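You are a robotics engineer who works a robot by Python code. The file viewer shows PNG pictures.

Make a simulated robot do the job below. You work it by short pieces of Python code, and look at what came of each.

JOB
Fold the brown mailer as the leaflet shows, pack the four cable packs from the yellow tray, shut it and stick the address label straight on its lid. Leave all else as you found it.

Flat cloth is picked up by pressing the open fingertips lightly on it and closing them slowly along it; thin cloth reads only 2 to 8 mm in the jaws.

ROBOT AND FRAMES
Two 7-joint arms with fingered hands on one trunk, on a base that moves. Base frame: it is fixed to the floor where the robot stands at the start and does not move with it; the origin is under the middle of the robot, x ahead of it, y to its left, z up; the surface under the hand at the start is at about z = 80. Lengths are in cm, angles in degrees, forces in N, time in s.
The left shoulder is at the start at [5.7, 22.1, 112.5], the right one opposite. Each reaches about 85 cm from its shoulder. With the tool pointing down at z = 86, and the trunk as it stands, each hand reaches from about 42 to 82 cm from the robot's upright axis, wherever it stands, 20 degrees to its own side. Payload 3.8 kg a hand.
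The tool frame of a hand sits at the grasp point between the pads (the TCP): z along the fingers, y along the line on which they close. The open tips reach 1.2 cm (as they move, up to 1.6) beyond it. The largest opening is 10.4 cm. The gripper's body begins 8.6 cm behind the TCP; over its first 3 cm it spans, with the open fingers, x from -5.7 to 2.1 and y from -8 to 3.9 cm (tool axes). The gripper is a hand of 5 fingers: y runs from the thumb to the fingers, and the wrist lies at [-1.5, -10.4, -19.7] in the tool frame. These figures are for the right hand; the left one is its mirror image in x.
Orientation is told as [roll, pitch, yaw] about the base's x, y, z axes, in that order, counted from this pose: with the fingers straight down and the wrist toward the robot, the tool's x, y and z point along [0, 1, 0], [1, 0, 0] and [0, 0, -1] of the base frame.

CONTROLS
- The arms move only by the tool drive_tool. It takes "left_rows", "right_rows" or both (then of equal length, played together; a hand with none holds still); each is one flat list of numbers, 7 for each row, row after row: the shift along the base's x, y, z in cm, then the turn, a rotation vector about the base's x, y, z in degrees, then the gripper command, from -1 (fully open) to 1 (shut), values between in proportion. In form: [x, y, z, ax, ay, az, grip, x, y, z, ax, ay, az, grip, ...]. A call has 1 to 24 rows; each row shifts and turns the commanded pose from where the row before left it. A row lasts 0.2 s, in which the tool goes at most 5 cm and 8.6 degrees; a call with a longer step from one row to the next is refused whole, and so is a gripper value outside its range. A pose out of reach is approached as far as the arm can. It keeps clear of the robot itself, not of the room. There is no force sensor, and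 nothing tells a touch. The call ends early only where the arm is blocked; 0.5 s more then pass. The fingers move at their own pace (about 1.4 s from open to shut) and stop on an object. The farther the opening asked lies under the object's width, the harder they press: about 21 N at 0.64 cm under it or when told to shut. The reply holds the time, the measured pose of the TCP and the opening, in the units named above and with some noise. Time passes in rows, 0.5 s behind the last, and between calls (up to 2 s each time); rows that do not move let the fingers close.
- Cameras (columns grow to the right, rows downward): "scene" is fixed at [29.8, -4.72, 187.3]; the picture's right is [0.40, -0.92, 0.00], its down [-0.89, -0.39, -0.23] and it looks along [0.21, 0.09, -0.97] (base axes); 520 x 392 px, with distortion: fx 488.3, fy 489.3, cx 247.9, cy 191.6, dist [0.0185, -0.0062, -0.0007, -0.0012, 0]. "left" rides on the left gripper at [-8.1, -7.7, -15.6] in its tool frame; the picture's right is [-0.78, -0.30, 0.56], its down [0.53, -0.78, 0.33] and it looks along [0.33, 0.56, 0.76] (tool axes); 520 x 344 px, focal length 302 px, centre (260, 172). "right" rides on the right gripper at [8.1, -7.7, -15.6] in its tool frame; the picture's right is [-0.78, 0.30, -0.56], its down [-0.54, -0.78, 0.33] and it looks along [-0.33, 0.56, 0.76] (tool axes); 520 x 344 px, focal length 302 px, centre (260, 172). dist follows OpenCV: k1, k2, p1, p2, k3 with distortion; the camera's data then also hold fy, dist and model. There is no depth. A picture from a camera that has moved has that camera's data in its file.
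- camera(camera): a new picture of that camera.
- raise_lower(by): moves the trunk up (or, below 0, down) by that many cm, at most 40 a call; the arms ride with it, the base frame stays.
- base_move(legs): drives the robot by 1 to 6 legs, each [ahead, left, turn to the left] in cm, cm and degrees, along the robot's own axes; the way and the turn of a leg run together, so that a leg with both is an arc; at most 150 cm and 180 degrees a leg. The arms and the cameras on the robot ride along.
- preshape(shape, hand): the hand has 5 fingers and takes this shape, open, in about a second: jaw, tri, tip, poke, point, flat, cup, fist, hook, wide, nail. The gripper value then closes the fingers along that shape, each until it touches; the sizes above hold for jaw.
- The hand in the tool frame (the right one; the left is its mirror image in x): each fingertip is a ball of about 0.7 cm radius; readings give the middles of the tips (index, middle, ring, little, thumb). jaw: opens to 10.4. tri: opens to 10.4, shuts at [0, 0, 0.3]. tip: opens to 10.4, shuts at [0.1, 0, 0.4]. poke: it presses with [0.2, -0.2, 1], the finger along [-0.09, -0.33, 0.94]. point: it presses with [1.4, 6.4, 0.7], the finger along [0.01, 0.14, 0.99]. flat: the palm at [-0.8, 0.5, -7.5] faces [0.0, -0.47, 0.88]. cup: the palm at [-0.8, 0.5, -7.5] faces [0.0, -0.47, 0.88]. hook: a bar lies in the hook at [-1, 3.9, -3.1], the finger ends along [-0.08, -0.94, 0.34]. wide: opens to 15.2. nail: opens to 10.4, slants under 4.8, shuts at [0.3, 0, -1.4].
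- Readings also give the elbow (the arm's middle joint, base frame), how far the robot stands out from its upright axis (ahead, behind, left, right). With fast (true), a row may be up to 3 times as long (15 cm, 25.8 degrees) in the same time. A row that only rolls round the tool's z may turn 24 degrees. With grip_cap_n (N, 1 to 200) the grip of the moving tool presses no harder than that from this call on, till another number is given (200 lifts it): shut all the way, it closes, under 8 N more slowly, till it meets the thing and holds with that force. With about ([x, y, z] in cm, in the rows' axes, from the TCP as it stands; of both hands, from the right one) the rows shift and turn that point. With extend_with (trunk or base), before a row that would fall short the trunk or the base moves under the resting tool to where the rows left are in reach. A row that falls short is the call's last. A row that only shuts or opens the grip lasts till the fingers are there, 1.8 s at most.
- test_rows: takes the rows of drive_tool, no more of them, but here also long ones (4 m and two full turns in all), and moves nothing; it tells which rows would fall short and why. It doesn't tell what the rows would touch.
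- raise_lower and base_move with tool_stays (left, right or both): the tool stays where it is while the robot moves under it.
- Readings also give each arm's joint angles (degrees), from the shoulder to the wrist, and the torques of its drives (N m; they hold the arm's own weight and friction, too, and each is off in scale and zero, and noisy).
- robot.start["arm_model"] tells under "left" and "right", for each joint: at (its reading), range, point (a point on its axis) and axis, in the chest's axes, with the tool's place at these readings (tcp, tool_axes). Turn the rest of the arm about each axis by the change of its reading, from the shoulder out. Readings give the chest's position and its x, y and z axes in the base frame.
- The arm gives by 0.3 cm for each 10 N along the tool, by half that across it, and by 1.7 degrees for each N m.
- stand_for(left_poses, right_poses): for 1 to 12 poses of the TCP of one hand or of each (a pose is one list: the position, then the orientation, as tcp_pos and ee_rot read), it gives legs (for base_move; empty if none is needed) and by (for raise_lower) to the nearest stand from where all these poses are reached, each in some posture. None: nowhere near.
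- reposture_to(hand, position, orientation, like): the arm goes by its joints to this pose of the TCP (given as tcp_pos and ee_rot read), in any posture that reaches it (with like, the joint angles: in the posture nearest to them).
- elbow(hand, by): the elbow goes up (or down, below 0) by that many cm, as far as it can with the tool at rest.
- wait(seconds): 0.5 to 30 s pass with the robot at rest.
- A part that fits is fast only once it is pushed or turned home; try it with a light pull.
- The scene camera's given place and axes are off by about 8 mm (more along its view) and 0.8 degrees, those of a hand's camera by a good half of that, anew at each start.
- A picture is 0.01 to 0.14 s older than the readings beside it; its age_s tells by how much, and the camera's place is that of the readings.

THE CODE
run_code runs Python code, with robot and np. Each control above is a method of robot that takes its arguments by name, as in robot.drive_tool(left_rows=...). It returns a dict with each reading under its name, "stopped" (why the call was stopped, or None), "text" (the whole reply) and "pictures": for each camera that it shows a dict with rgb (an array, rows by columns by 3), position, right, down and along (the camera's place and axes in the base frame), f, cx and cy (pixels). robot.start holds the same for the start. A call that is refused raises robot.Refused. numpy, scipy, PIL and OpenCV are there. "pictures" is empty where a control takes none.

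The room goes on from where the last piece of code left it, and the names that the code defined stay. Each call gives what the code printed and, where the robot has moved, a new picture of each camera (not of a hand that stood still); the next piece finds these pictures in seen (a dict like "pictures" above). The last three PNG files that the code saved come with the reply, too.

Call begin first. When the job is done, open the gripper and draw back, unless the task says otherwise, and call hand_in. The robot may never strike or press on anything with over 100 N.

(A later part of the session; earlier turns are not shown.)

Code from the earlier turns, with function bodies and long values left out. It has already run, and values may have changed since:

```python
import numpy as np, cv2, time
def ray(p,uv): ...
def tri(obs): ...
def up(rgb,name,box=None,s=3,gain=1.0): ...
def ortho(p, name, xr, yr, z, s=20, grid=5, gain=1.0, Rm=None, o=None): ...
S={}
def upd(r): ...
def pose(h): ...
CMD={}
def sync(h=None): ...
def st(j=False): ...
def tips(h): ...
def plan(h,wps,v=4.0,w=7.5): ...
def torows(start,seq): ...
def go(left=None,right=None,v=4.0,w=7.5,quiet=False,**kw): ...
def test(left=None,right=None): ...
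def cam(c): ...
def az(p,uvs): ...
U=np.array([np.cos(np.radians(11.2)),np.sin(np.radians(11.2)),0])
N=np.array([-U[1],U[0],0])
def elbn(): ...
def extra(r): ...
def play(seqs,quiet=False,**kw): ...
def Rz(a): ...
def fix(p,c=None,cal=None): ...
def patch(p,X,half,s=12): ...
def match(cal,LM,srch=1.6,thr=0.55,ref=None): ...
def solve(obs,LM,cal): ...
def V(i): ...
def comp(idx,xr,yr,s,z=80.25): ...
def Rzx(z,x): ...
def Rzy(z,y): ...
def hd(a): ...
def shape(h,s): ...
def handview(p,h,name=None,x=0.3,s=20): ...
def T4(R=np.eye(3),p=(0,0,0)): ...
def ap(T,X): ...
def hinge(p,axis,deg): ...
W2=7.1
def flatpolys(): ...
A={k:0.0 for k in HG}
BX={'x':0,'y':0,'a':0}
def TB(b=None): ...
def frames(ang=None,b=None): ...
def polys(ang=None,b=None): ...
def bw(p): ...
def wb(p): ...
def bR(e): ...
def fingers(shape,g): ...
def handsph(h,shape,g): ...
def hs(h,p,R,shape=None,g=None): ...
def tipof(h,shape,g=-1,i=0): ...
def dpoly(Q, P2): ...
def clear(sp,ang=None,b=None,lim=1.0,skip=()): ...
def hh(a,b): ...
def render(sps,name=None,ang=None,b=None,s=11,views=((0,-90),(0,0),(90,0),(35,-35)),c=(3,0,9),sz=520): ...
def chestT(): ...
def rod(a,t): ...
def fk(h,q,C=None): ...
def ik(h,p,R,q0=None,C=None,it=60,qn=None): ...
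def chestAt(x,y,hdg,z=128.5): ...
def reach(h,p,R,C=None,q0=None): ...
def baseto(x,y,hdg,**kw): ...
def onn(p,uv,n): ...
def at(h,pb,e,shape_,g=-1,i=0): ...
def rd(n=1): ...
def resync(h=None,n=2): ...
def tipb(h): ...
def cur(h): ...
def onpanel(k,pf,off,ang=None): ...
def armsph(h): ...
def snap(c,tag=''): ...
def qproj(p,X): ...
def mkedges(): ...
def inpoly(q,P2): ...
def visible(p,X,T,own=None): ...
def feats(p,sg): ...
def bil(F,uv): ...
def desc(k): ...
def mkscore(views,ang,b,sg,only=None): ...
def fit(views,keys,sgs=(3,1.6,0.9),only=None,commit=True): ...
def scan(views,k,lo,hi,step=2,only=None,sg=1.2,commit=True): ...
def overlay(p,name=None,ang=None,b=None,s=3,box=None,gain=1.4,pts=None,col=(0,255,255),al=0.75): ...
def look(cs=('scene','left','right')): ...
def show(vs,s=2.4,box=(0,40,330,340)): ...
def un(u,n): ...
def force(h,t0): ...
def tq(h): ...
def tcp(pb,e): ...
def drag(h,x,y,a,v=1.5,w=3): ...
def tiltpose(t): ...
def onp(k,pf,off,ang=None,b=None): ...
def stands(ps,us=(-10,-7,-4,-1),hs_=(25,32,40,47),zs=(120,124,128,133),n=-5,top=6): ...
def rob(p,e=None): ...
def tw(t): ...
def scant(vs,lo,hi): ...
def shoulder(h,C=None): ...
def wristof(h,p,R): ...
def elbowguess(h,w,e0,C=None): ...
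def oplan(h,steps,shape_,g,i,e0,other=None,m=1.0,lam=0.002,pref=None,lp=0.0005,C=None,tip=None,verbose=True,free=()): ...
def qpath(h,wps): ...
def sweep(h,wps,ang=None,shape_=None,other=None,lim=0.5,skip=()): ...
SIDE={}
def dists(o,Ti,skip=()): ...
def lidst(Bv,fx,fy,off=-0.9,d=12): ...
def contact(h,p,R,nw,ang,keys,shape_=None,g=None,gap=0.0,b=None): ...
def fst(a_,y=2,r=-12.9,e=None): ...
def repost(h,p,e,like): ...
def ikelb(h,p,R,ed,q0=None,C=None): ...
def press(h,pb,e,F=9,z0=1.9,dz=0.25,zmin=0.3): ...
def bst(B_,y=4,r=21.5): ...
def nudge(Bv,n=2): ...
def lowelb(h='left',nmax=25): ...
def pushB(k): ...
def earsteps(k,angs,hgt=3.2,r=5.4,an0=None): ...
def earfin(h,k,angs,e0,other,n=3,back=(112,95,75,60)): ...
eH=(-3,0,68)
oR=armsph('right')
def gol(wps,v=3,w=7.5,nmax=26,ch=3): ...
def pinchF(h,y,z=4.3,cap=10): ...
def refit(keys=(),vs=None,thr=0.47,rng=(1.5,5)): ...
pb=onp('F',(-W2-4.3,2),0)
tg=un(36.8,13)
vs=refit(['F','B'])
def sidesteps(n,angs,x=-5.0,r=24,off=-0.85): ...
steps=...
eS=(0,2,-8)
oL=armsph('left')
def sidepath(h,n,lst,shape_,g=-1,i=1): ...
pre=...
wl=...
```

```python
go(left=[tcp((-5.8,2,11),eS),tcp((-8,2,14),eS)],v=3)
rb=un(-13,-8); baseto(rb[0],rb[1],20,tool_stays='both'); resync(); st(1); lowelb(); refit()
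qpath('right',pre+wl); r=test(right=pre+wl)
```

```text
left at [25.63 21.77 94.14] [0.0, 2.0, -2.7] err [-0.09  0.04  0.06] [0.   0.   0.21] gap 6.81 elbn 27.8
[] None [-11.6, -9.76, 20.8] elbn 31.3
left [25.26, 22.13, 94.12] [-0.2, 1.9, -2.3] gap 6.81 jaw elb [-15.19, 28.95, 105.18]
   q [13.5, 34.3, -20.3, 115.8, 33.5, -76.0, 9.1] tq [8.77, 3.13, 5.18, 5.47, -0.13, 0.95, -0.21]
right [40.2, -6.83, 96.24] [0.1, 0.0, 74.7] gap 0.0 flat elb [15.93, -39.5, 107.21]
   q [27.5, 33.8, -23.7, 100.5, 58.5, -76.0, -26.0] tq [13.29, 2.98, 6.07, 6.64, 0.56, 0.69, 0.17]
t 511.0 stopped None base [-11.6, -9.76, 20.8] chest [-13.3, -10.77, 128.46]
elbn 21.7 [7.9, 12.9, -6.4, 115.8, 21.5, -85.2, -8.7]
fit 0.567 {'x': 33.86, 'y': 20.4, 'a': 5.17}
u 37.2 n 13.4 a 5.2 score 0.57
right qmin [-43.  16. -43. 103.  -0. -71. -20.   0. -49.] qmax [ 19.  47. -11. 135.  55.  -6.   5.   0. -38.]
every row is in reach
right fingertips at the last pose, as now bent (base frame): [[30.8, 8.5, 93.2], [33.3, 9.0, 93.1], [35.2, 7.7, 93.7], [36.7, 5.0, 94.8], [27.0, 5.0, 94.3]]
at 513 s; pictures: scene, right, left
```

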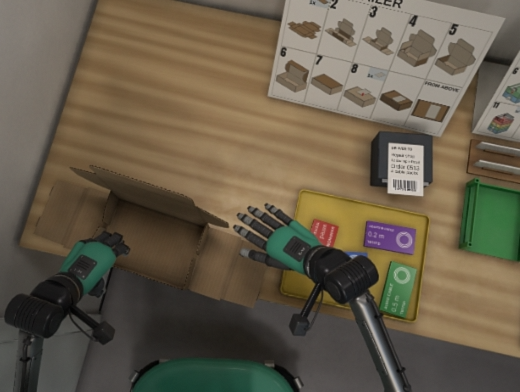

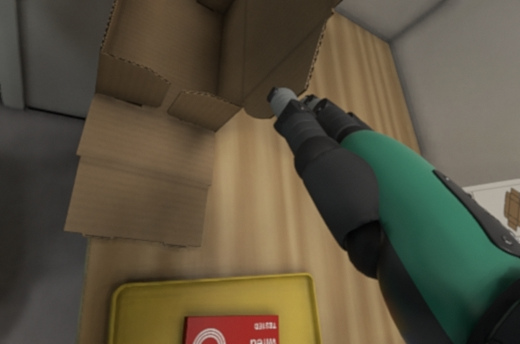

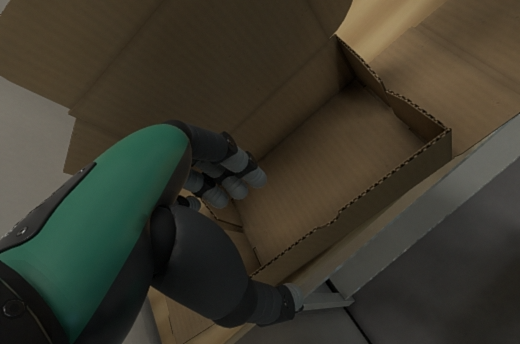

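```python
wps=[tcp((-5.7,2,11),eS),tcp((-5.7,2,3),eS)]; gol(wps,v=2.5); t0L=press('left',(-5.6,2),eS,F=8); oL=armsph('left')
go(right=pre[:2],v=2.5); go(right=pre[2:],v=1); t0R=tq('right')
go(right=wl[:4],v=1.0)
vs=look(); A.update(SR=28,spR=3,IR=2); fit(vs,['x','y','a','SR','spR'],sgs=(2,1.2,0.9)); print(force('right',t0R),force('left',t0L),elbn())
```

```text
left at [-5.85  2.14  3.19] err [-0.16  0.12  0.19] elbn 21.3 max 21.6
press left z 0.90 [0.96 0.85 9.28] tips z [1.09 0.99 1.4  2.62 1.29]
right at [ 17.94 -12.64  73.09] [0.2, -20.1, 41.0] err [-0.07  0.06  0.23] [ 0.21  0.05 -0.02] gap 0.0 
right at [ 22.21 -10.03  73.  ] [0.2, -20.1, 41.0] err [-0.28 -0.04  0.14] [ 0.21  0.05 -0.02] gap 0.0 
right at [24.64 -9.5  80.54] [-6.1, -20.2, 50.3] err [-0.11  0.02 -0.02] [ 0.09 -0.2   0.17] gap 0.0 
fit 0.547 {'x': 33.8, 'y': 20.43, 'a': 4.98, 'SR': 25.18, 'spR': 11.04}
[ 0.39  2.31 -4.15] [3.17 0.33 7.17] 21.0
at 527 s; pictures: scene, right, left
```

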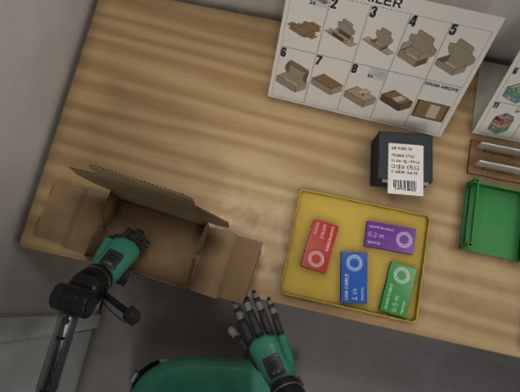

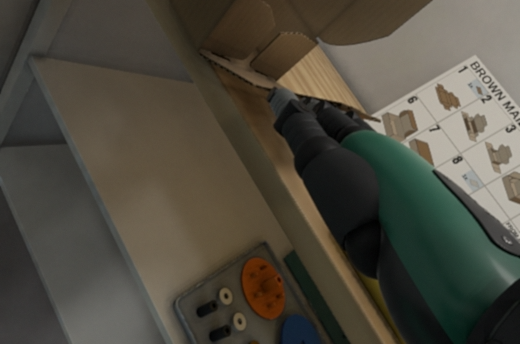

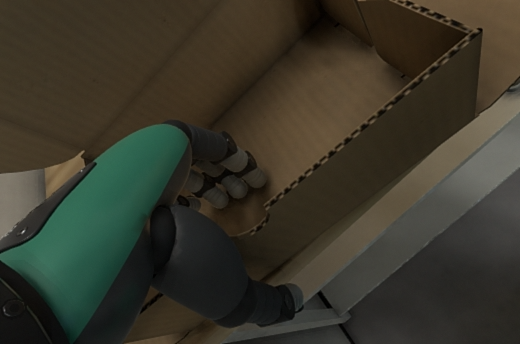

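```python
wl2=sidepath('right','R',[((40,8,6),-3.5,23,(-8,-20,54)),((54,8,6),-2.5,22.3,(-8,-18,62)),((68,8,6),-2,22,(-8,-15,68)),((80,8,6),-1.5,22,(-8,-12,72)),((88,8,6),-1.5,22,(-8,-10,74))],'flat')
go(right=wl2,v=1.0)
vs=look(); A.update(SR=86,spR=8,IR=6); fit(vs,['x','y','a','SR','spR','IR'],sgs=(2,1.2,0.9)); print(force('right',t0R),force('left',t0L)); overlay(vs[1],'a.png',s=2); overlay(vs[2],'b.png',s=2)
```

```text
[40, 8, 6] ('IR', 'index3', np.float64(-0.35), array([ -6.1, -22.7])) {} oth 16.39 d 37
[54, 8, 6] ('IR', 'index3', np.float64(-0.1), array([ -5.1, -22.2])) {} oth 14.52 d 38
[68, 8, 6] ('IR', 'middle3', np.float64(0.05), array([ -2., -22.])) {} oth 12.58 d 39
[80, 8, 6] ('IR', 'middle3', np.float64(0.05), array([ -1.5, -22. ])) {} oth 11.04 d 40
[88, 8, 6] ('IR', 'middle3', np.float64(0.05), array([ -1.5, -22. ])) {} oth 9.93 d 40
right at [30.69 -0.95 87.22] [-8.4, -9.9, 79.0] err [ 0.15  0.04 -0.08] [-0.17 -0.37 -0.05] gap 9.6 
fit 0.527 {'x': 33.68, 'y': 20.49, 'a': 4.83, 'SR': 83.75, 'spR': 8.34, 'IR': 13.46}
[-1.3   7.67 -9.81] [3.1  1.06 7.96]
at 531 s; pictures: scene, right, a.png, b.png
```

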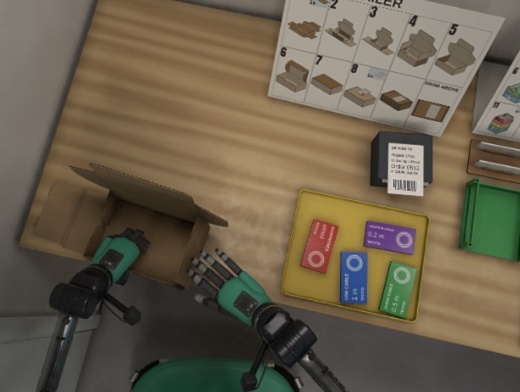

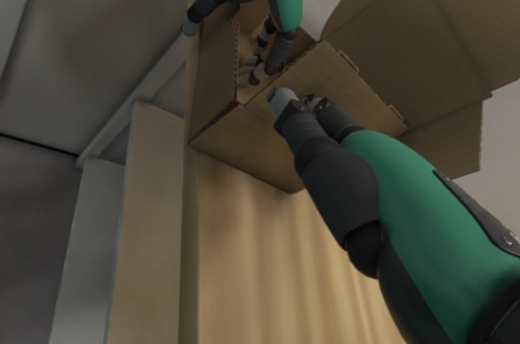

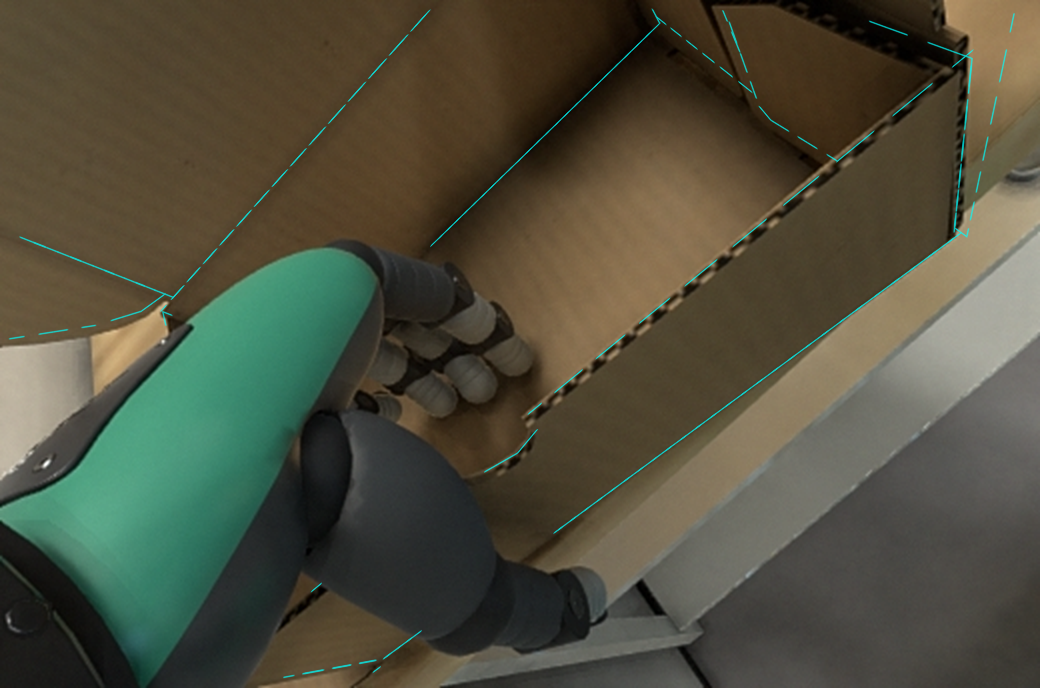

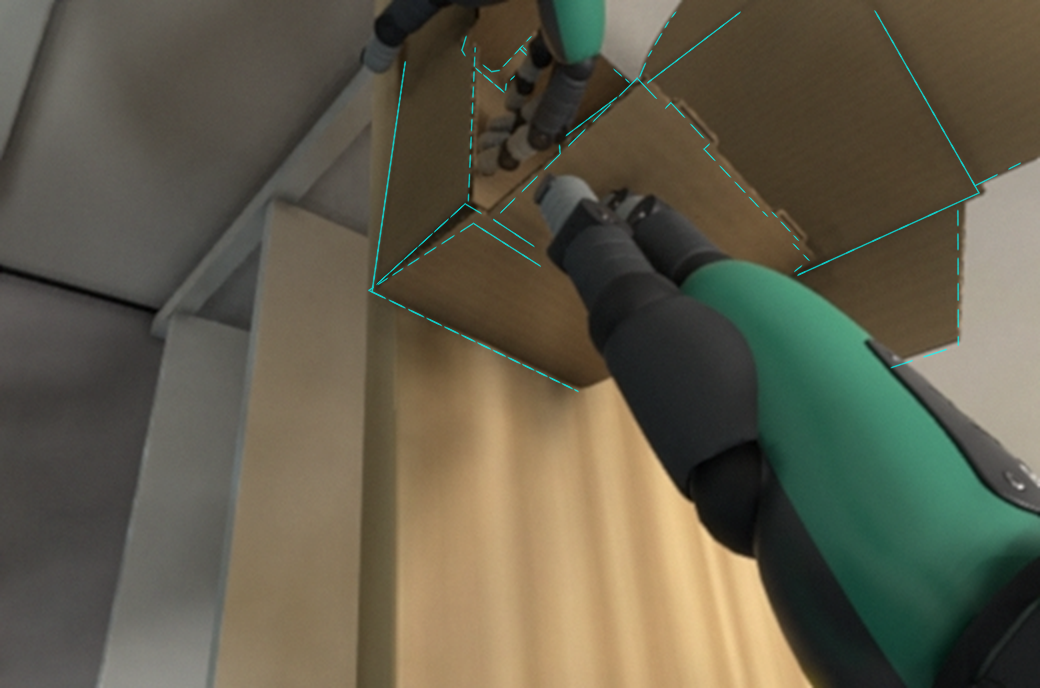

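```python
go(right=wl2[-2::-1],v=1.5); go(right=at('right',(-3,-27,13),(0,-5,65),'flat',i=1),v=2.5); shape('right','jaw')
go(right=tcp((-3,-28,15),(0,-20,75))+(0,)); rd(1)
vs=look(); A.update(spR=2,IR=2); scan(vs,'SR',36,80); fit(vs,['SR','spR','IR'],sgs=(1.6,0.9)); fit(vs,['x','y','a','F','B','eFR','eBR','dR'],sgs=(1.2,0.9)); overlay(vs[2],'a.png',s=2); st(1)
```

```text
right at [26.71 -7.73 82.42] [-7.8, -20.5, 58.7] err [0.15 0.07 0.14] [ 0.52 -0.1  -0.21] gap 9.6 
right at [ 28.33 -16.09  90.26] [-0.4, -5.2, 69.6] err [ 0.01  0.   -0.01] [ 0.05 -0.44 -0.27] gap 9.6 
right at [32.74 -7.49 95.04] [-0.1, -20.1, 79.9] err [-0.31  0.17 -0.04] [ 0.08 -0.11  0.03] gap 5.13 
scan SR [(54.0, 0.54), (50.0, 0.5), (72.0, 0.5)]
fit 0.517 {'SR': 50.27, 'spR': 2.87, 'IR': 7.93}
fit 0.559 {'x': 33.61, 'y': 20.58, 'a': 5.24, 'F': 86.36, 'B': 87.21, 'eFR': 95.75, 'eBR': 92.81, 'dR': 5.9}
left [28.08, 21.95, 81.58] [0.5, 1.0, -2.7] gap 6.73 jaw elb [-14.33, 18.78, 100.36]
   q [6.9, 12.8, -12.3, 94.8, 20.2, -61.8, -11.7] tq [4.3, 0.94, 0.56, 3.11, 0.03, 0.21, -0.22]
right [32.73, -7.5, 95.04] [-0.1, -20.1, 79.9] gap 5.13 jaw elb [11.8, -50.28, 111.78]
   q [10.4, 56.4, -28.2, 115.0, 84.0, -39.5, -38.0] tq [9.59, 5.66, 7.1, 5.92, 0.57, 0.74, 0.18]
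t 537.7 stopped None base [-11.6, -9.77, 20.8] chest [-13.43, -11.0, 128.43]
at 538 s; pictures: scene, right, a.png
```

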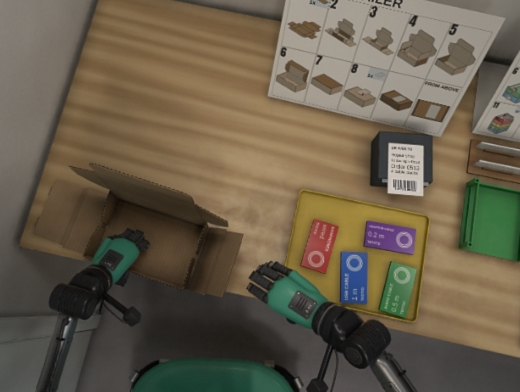

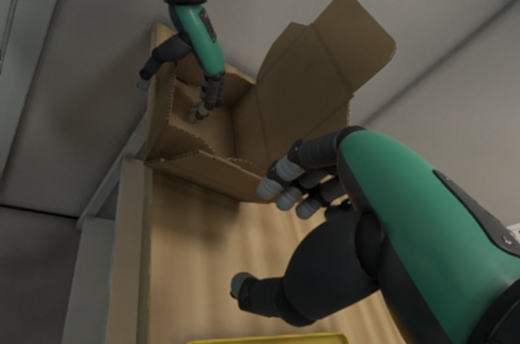

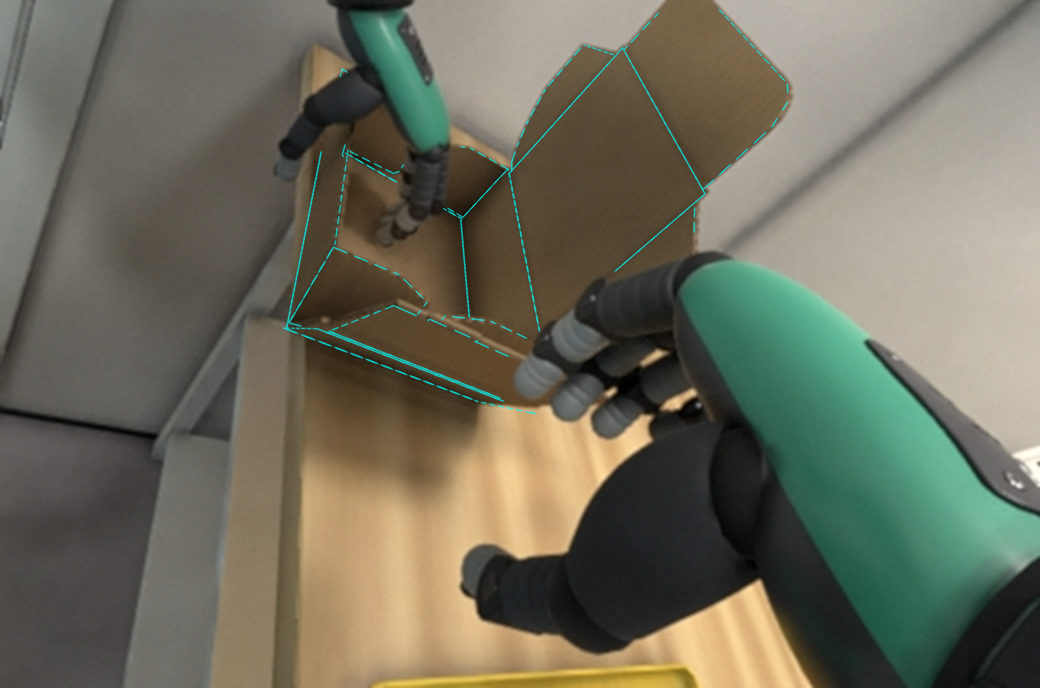

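```python
A.update(SR=54,spR=2,IR=3); SIDE.clear()
def rollan(phi):
    sp=min(90,phi*0.55); return (89.5,sp,phi-sp)
lst=[((50,2,3),0.3,23,(0,-55,86)),((62,6,5),0.3,23,(0,-50,86)),((75,8,6),0.3,23,(0,-45,86)),((87,8,6),0.3,23.5,(-3,-40,86))]+[(rollan(f),0.3,24.1,(-5,pt_,86)) for f,pt_ in((30,-35),(45,-28),(60,-20),(75,-12),(90,-5))]
wr=sidepath('right','R',lst,'jaw',0)
pre=[at('right',(0,-24,8),(0,-55,86),'jaw',0,1)]; sweep('right',pre,other=oL); qpath('right',pre+wr); r=test(right=pre+wr)
render([hs('right',*wr[-1],'jaw',0),cur('left')],'a.png',dict(zip(('SR','spR','IR'),rollan(90))),s=9,views=((0,0),(0,-90),(90,0)),sz=420)
```

```text
[50, 2, 3] ('IR', 'middle2', np.float64(-0.55), array([  0.3, -24.6])) {} oth 18.2 d 55
[62, 6, 5] ('IR', 'middle2', np.float64(-0.2), array([  0.3, -24.6])) {} oth 15.61 d 53
[75, 8, 6] ('IR', 'index3', np.float64(-0.05), array([ -1.4, -23. ])) {} oth 13.04 d 51
[87, 8, 6] ('IR', 'index3', np.float64(-0.15), array([ -1.4, -23.5])) {} oth 10.7 d 49
[89.5, 16.5, 13.5] ('IR', 'index3', np.float64(-0.2), array([ -1.4, -24.1])) {} oth 8.7 d 48
[89.5, 24.750000000000004, 20.249999999999996] ('IR', 'index3', np.float64(-0.2), array([ -1.4, -24.1])) {} oth 7.32 d 48
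[89.5, 33.0, 27.0] ('IR', 'index3', np.float64(-0.15), array([ -1.4, -24.2])) {} oth 6.06 d 49
[89.5, 41.25, 33.75] ('IR', 'index3', np.float64(-0.15), array([ -1.4, -24.2])) {} oth 4.95 d 49
[89.5, 49.50000000000001, 40.49999999999999] ('IR', 'index3', np.float64(-0.1), array([ -1.4, -24.2])) {'SR': ('thumb3', 0.59), 'spR': ('thumb3', 0.55)} oth 3.94 d 51
sweep right {'obst': ('wrist', 0.72, 9)}
right qmin [   4.   21.  -60.   64.   60.  -69. -113.    0.  -51.] qmax [ 45.  52. -17. 108. 129. -35. -27.   0. -34.]
every row is in reach
right fingertips at the last pose, as now bent (base frame): [[32.7, 14.9, 88.7], [34.4, 14.9, 88.9], [36.0, 15.0, 89.4], [37.4, 15.1, 90.8], [33.4, 8.2, 88.3]]
at 538 s; pictures: scene, a.png
```

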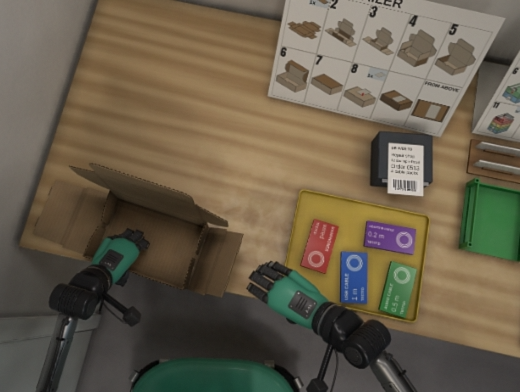

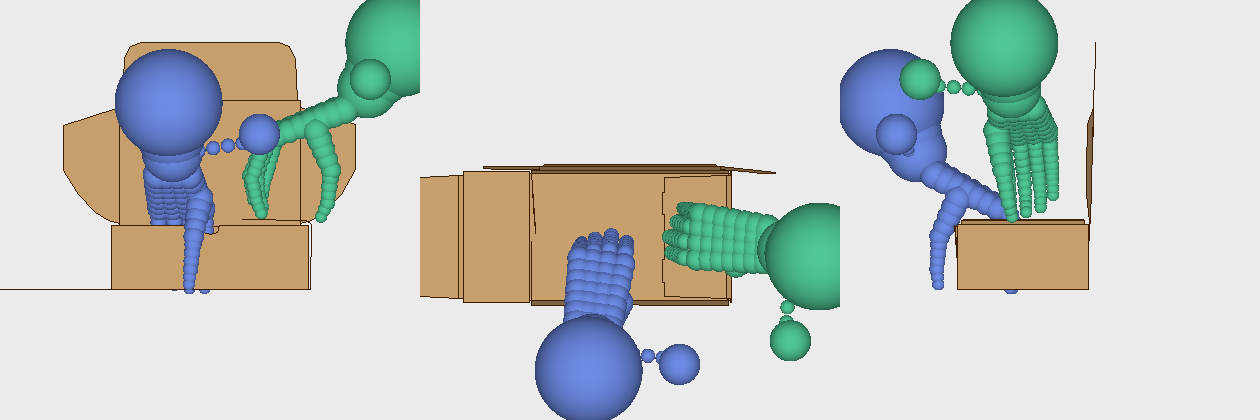

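```python
go(right=at('right',(0,-24.5,9.5),(0,-52,86),'jaw',0,1),v=2.5); go(right=wr[:7],v=1.0,w=4)
vs=look(); A.update(SR=89.5,spR=33,IR=27); fit(vs,['x','y','a','spR','IR','B','F'],sgs=(2,1.2,0.9)); overlay(vs[1],'a.png',s=2); overlay(vs[2],'b.png',s=2); print(S['right_fingertips'])
```

```text
right at [34.81 -6.37 87.19] [-0.2, -52.4, 91.3] err [ 0.01 -0.21 -0.05] [ 0.4  -0.11 -0.1 ] gap 5.19 
right at [33.44 10.22 90.38] [-5.2, -19.9, 91.2] err [-0.06 -0.13 -0.22] [-0.1  -0.19 -0.11] gap 5.32 
fit 0.578 {'x': 33.63, 'y': 20.58, 'a': 5.17, 'spR': 53.7, 'IR': 7.01, 'B': 87.34, 'F': 86.41}
[[0.58, 3.46, 0.39], [-1.11, 3.25, 0.34], [-2.66, 3.41, -0.03], [-4.36, 3.62, -1.14], [-0.04, -3.44, 0.26]]
at 544 s; pictures: scene, right, a.png, b.png
```

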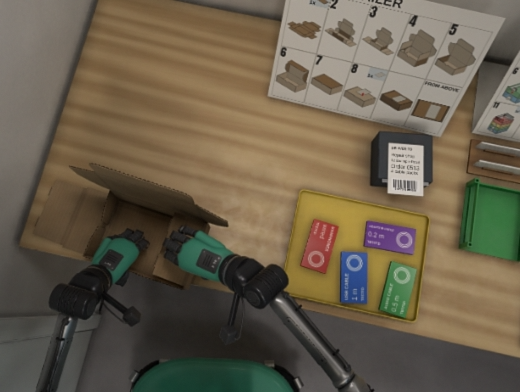

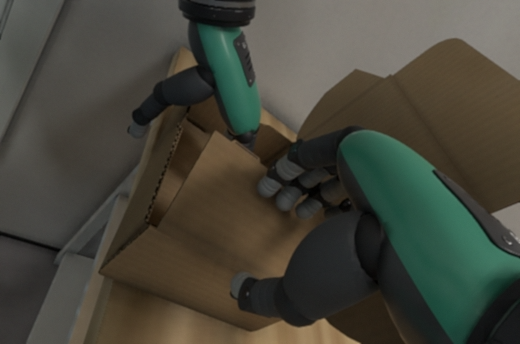

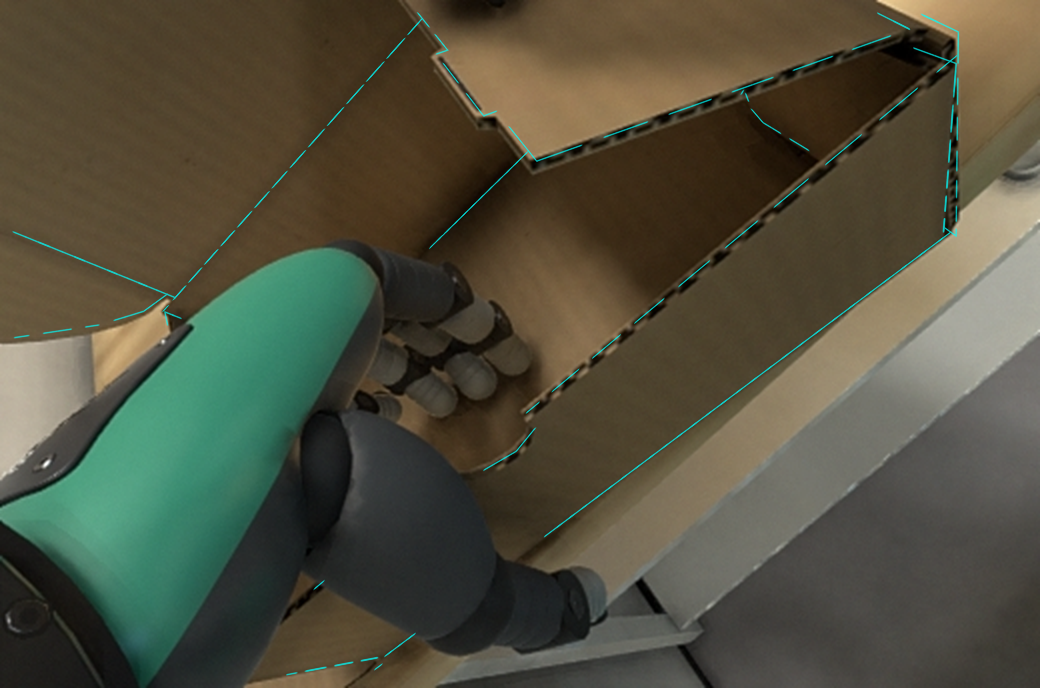

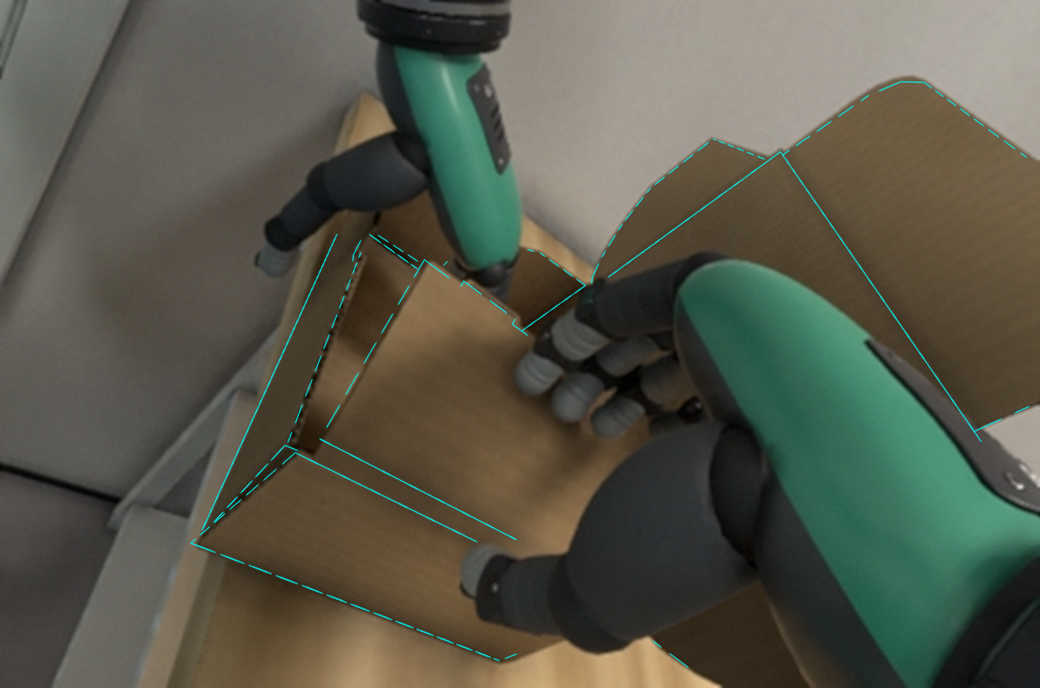

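```python
def rp(ty,tz,g,pitch=0,x=-0.8,n='R',roll=-4,yaw=87):
    """pose by the thumb tip's centre (ty = distance from the box's middle line)"""
    s=1 if n=='R' else -1; h='right' if n=='R' else 'left'
    return at(h,(x,-s*ty,tz),(s*roll,pitch,s*yaw),'jaw',g,4)+(g,)
wq=[rp(12.5,8.7,0,-11),rp(12.2,8.1,0,-3),rp(12.15,7.0,0,0),rp(12.15,5.7,0,0)]
for w_ in wq: print(wb(w_[0]+w_[1]@tipof('right','jaw',0,1)),clear(hs('right',w_[0],w_[1],'jaw',0),{'SR':89.5,'spR':90,'IR':25},skip=('IR','spR')))
go(right=wq[:2],v=0.7,w=3); t0R=tq('right'); go(right=wq[2:],v=0.5,w=3)
vs=look(); A.update(SR=89,spR=100,IR=17); fit(vs,['x','y','a','SR','spR','IR','B','F'],sgs=(2,1.2,0.9)); overlay(vs[1],'a.png',s=2); overlay(vs[2],'b.png',s=2); print(S['right_fingertips'],force('right',t0R))
```

```text
[ 0.65 -6.02  9.89] {}
[ 0.65 -5.62  8.37] {'SR': ('thumb3', 0.37)}
[ 0.65 -5.57  6.92] {'SR': ('thumb3', 0.08)}
[ 0.65 -5.57  5.62] {'SR': ('thumb3', 0.09)}
right at [33.82 11.6  88.44] [-4.3, -2.9, 92.3] err [ 0.03 -0.12 -0.15] [-0.09 -0.3   0.11] gap 5.16 
right at [33.92 11.77 85.81] [-4.2, -0.2, 92.2] err [ 0.14 -0.01 -0.2 ] [ 0.21 -0.19  0.03] gap 5.25 
fit 0.574 {'x': 33.64, 'y': 20.52, 'a': 5.32, 'SR': 91.25, 'spR': 98.85, 'IR': 17.12, 'B': 87.21, 'F': 87.81}
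[[0.63, 3.34, 0.37], [-1.04, 3.39, 0.46], [-2.66, 3.41, -0.03], [-4.36, 3.62, -1.14], [-0.04, -3.44, 0.26]] [0.03 0.12 1.18]
at 548 s; pictures: scene, right, a.png, b.png
```

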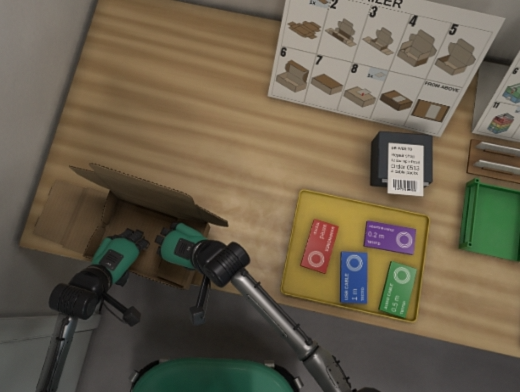

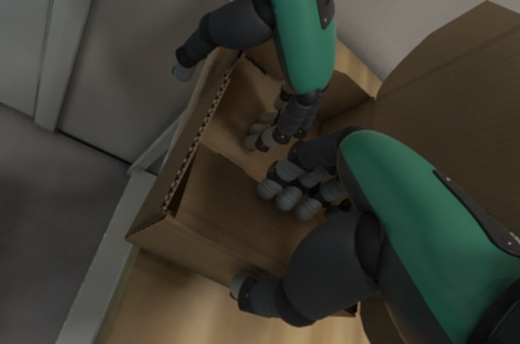

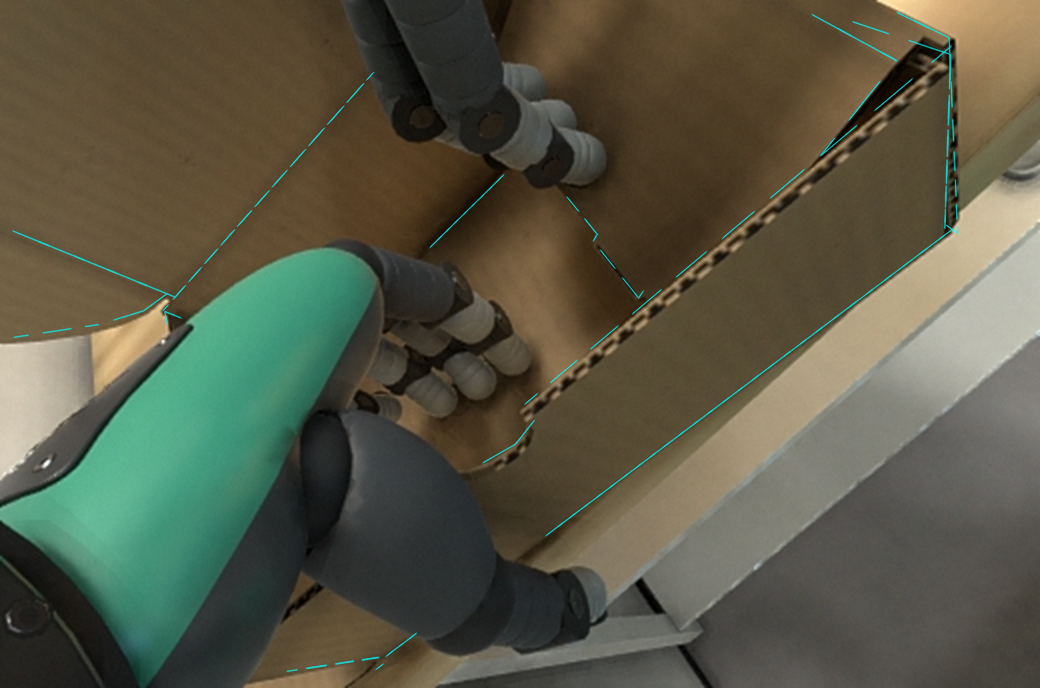

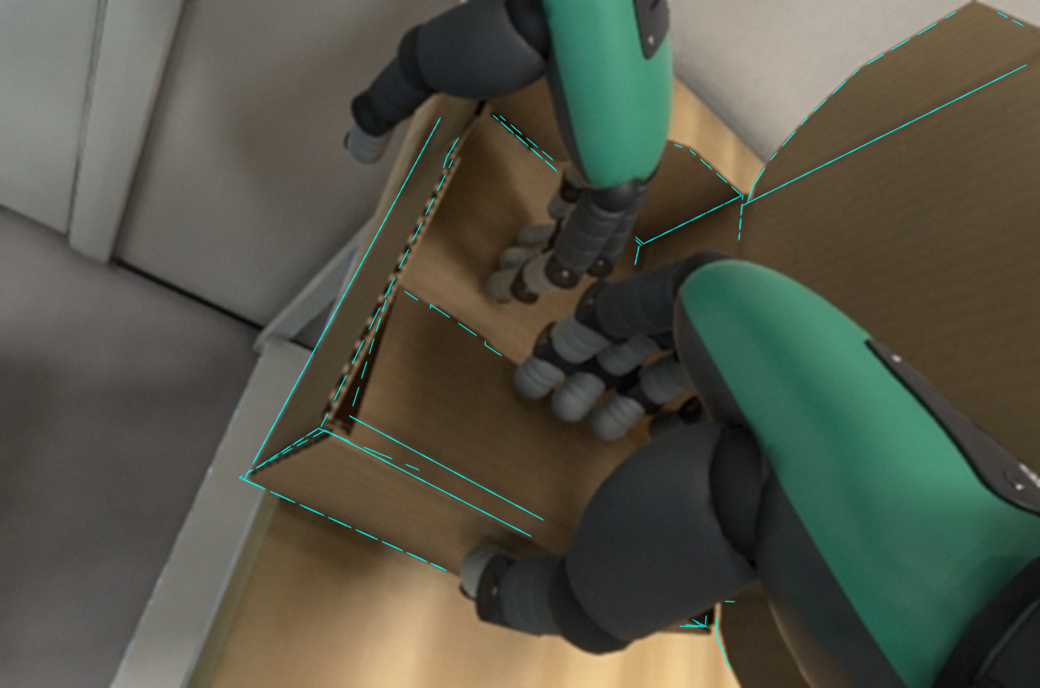

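```python
for w_ in (rp(12.1,4.9,0.08),rp(12.1,4.3,0.18),rp(12.1,3.5,0.34),rp(12.1,3.0,0.5)):
    go(right=w_,v=0.4,quiet=True); print(S['right_finger_gap'],tipb('right')[[0,1,2,4]][:,1:].ravel(),force('right',t0R))
vs=look(); A.update(spR=100,IR=58); fit(vs,['x','y','a','SR','spR','IR','B','F'],sgs=(2,1.2,0.9)); overlay(vs[1],'a.png',s=2.5,al=0.4)
```

```text
4.4 [ -6.29   4.76  -6.19   4.83  -6.7    5.3  -12.07   4.76] [-0.34 -3.95  4.48]
4.03 [ -6.6    4.27  -6.67   4.49  -7.15   4.83 -12.02   4.48] [-0.8  -2.59  3.26]
3.01 [ -7.7    3.45  -7.61   3.58  -7.93   3.96 -11.48   3.61] [-0.09 -1.21  2.57]
2.43 [ -7.99   3.07  -8.09   3.33  -8.24   3.68 -11.52   3.38] [-0.55  1.42  6.51]
fit 0.581 {'x': 33.64, 'y': 21.0, 'a': 4.92, 'SR': 92.08, 'spR': 103.83, 'IR': 54.25, 'B': 87.12, 'F': 87.77}
at 552 s; pictures: scene, right, a.png
```

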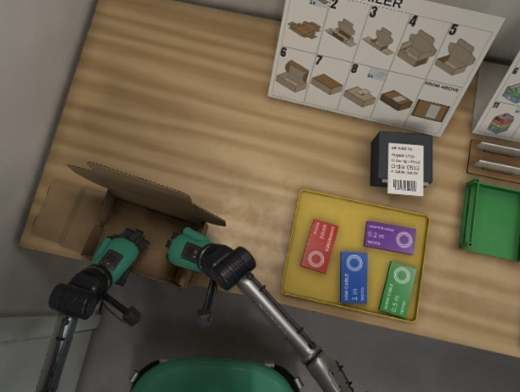

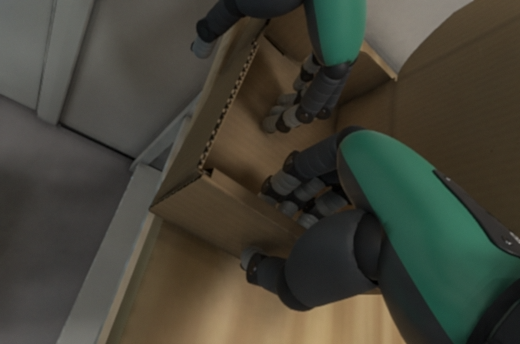

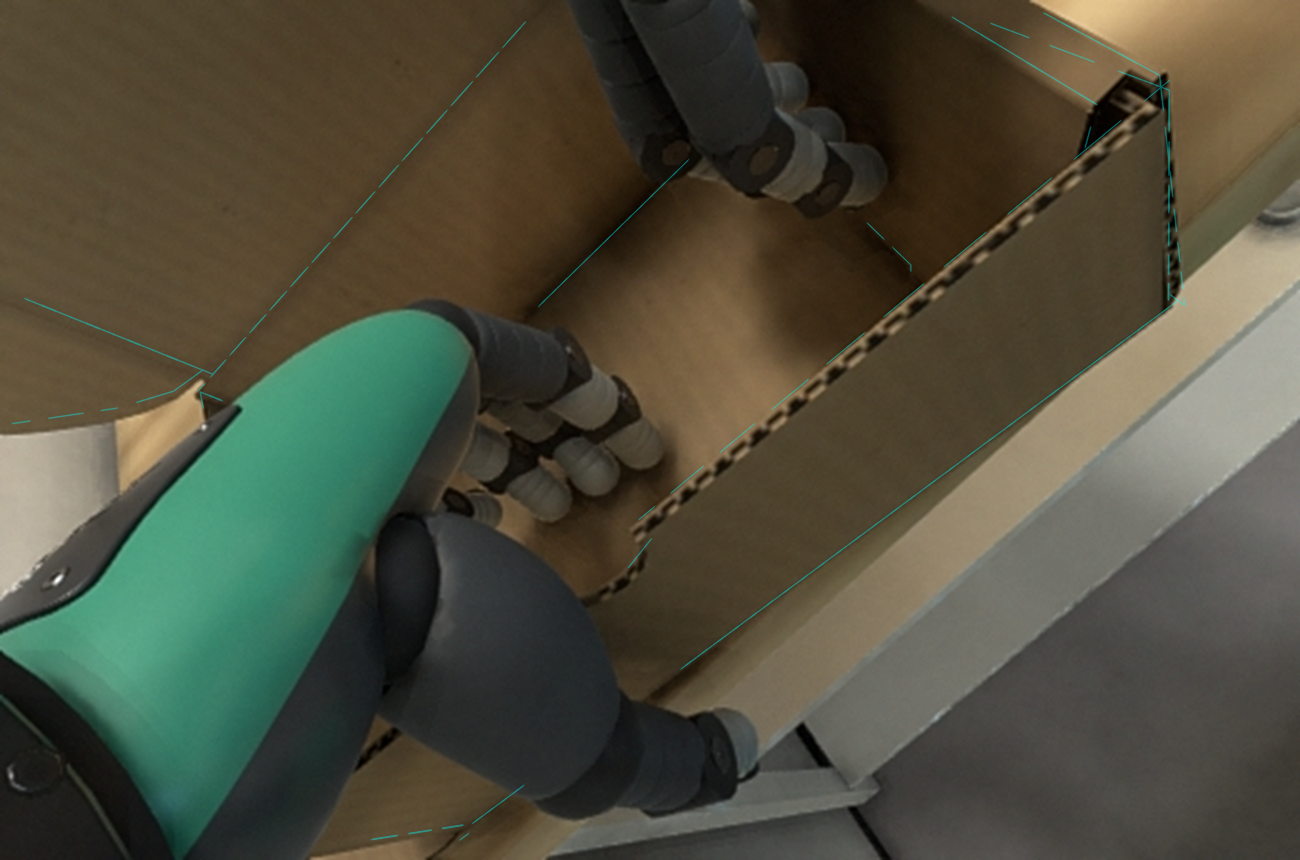

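```python
for w_ in (rp(12.05,2.7,0.63),rp(12.05,2.4,0.76)):
    go(right=w_,v=0.4,quiet=True); print(S['right_finger_gap'],tipb('right')[[0,1,2,4]][:,1:].ravel(),force('right',t0R))
up(snap('left'),'a.png',(260,0,520,172),s=4,gain=2)
p,R,_=rp(12.05,2.3,0.82); go(right=(p,R,1),grip_cap_n=18); print(S['right_finger_gap'],tipb('right')[[0,1,2,4]][:,1:].ravel(),force('right',t0R))
up(snap('left'),'b.png',(260,0,520,172),s=4,gain=2)
```

```text
2.46 [ -8.68   2.78  -8.62   2.94  -8.71   3.43 -12.     2.91] [ 0.87 -0.03  6.66]
2.25 [ -8.57   2.97  -8.51   3.14  -8.69   3.55 -11.89   3.1 ] [0.29 2.88 9.51]
right at [33.85 10.52 83.25] [-4.5, -0.6, 91.9] err [0.04 0.37 0.5 ] [ 0.62 -0.48 -0.02] gap 2.25 
2.25 [ -8.76   2.81  -8.7    2.98  -8.79   3.4  -11.98   3.01] [ 1.57  6.08 10.07]
at 554 s; pictures: scene, a.png, b.png
```

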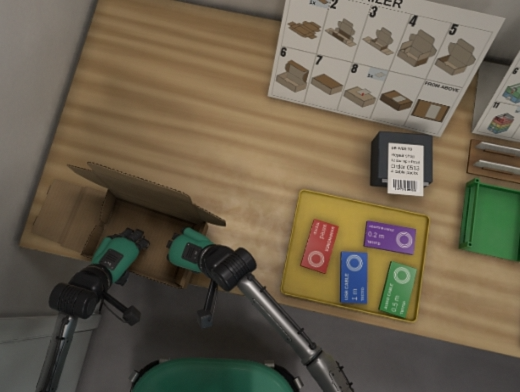

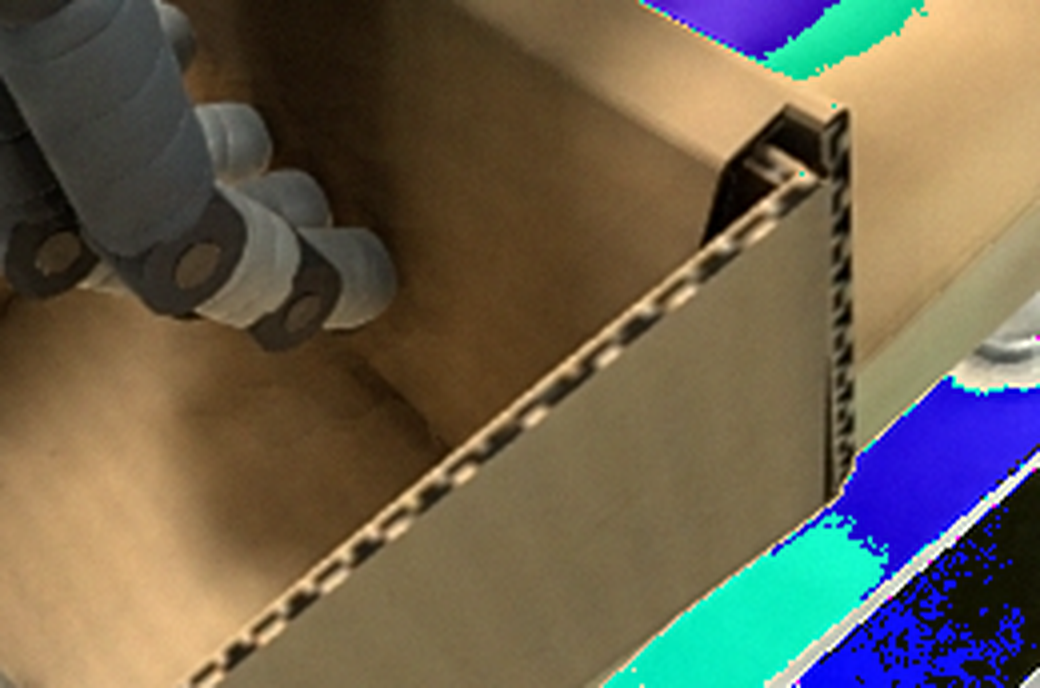

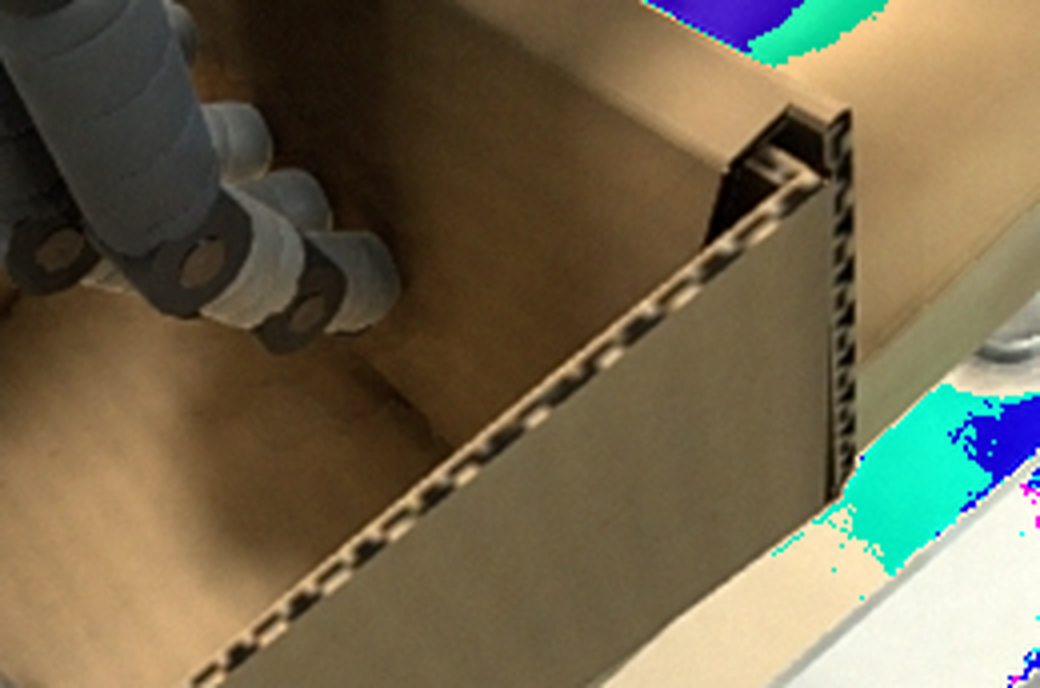

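```python
_up=up
def up(rgb,name,box=None,s=3,gain=1.0): return _up(rgb,name,box,s,float(gain))
for dz in(0.4,0.3,0.3):
    go(right=(CMD['right'][0]+[0,0,dz],None,1),quiet=True); print(S['right_finger_gap'],tipb('right')[[0,1,2,4]][:,1:].ravel(),force('right',t0R))
    if S['right_finger_gap']<1.4: break
a=snap('left'); up(a,'a.png',(260,0,520,172),s=4,gain=1.8)
```

```text
2.24 [ -8.77   2.98  -8.71   3.03  -8.89   3.49 -12.09   3.12] [0.65 5.95 5.32]
2.24 [ -8.98   3.03  -8.92   3.07  -9.11   3.52 -12.3    3.18] [-1.13  5.34 -0.43]
2.24 [ -9.02   3.05  -8.93   3.14  -9.14   3.54 -12.34   3.22] [-1.07  3.98 -3.63]
at 556 s; pictures: scene, right, a.png
```

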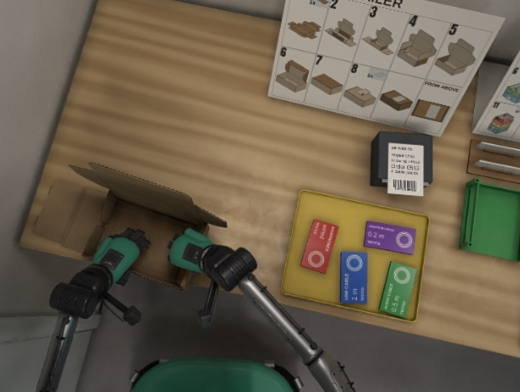

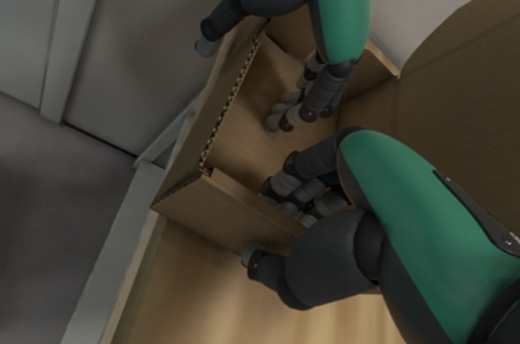

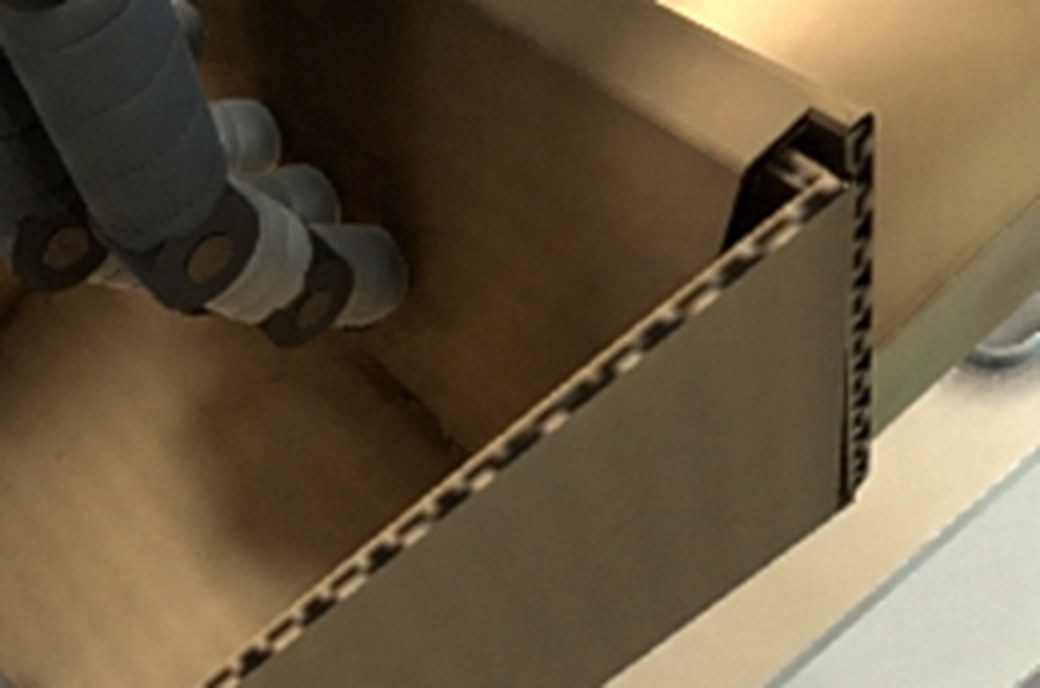

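```python
def rep(h='right',t0=None): print('gap',S[h+'_finger_gap'],tipb(h)[[0,1,2,4]][:,1:].ravel(),force(h,t0R if t0 is None else t0))
p,R=CMD['right']; go(right=(p+[0,0,-0.5],None,0.42),grip_cap_n=200,quiet=True); rep(); refit()
for w_ in (rp(12.15,2.3,0.42),rp(12.15,1.5,0.42)):
    go(right=w_,v=0.4,quiet=True); rep()
up(snap('left'),'a.png',(260,0,520,172),s=4,gain=1.8)
for w_ in (rp(12.1,1.45,0.56,-2),rp(12.05,1.4,0.7,-5),rp(12.05,1.35,0.82,-8)):
    go(right=w_,v=0.3,w=1.5,quiet=True); rep()
up(snap('left'),'b.png',(260,0,520,172),s=4,gain=1.8)
```

```text
gap 2.54 [ -8.8    2.62  -8.87   2.84  -9.05   3.25 -12.62   2.88] [-0.74  1.68  2.2 ]
fit 0.563 {'x': 33.58, 'y': 20.72, 'a': 4.6}
u 37.0 n 13.8 a 4.6 score 0.56
gap 3.23 [ -7.9    2.28  -7.88   2.35  -8.04   2.79 -12.05   2.35] [ 0.99 -1.27  1.  ]
gap 3.05 [ -7.94   1.33  -7.97   1.55  -8.29   1.94 -12.2    1.45] [ 0.02 -1.13  1.77]
gap 2.23 [ -8.47   1.39  -8.42   1.52  -8.63   1.96 -12.11   1.45] [ 1.5  -0.11 -1.43]
gap 1.91 [ -8.95   1.57  -9.05   1.72  -9.1    2.17 -11.94   1.43] [ 0.52 -1.29 -2.16]
gap 1.47 [ -9.93   1.41  -9.98   1.6   -9.86   2.07 -12.     1.39] [-0.01 -1.11 -2.56]
at 563 s; pictures: scene, right, a.png, b.png
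```

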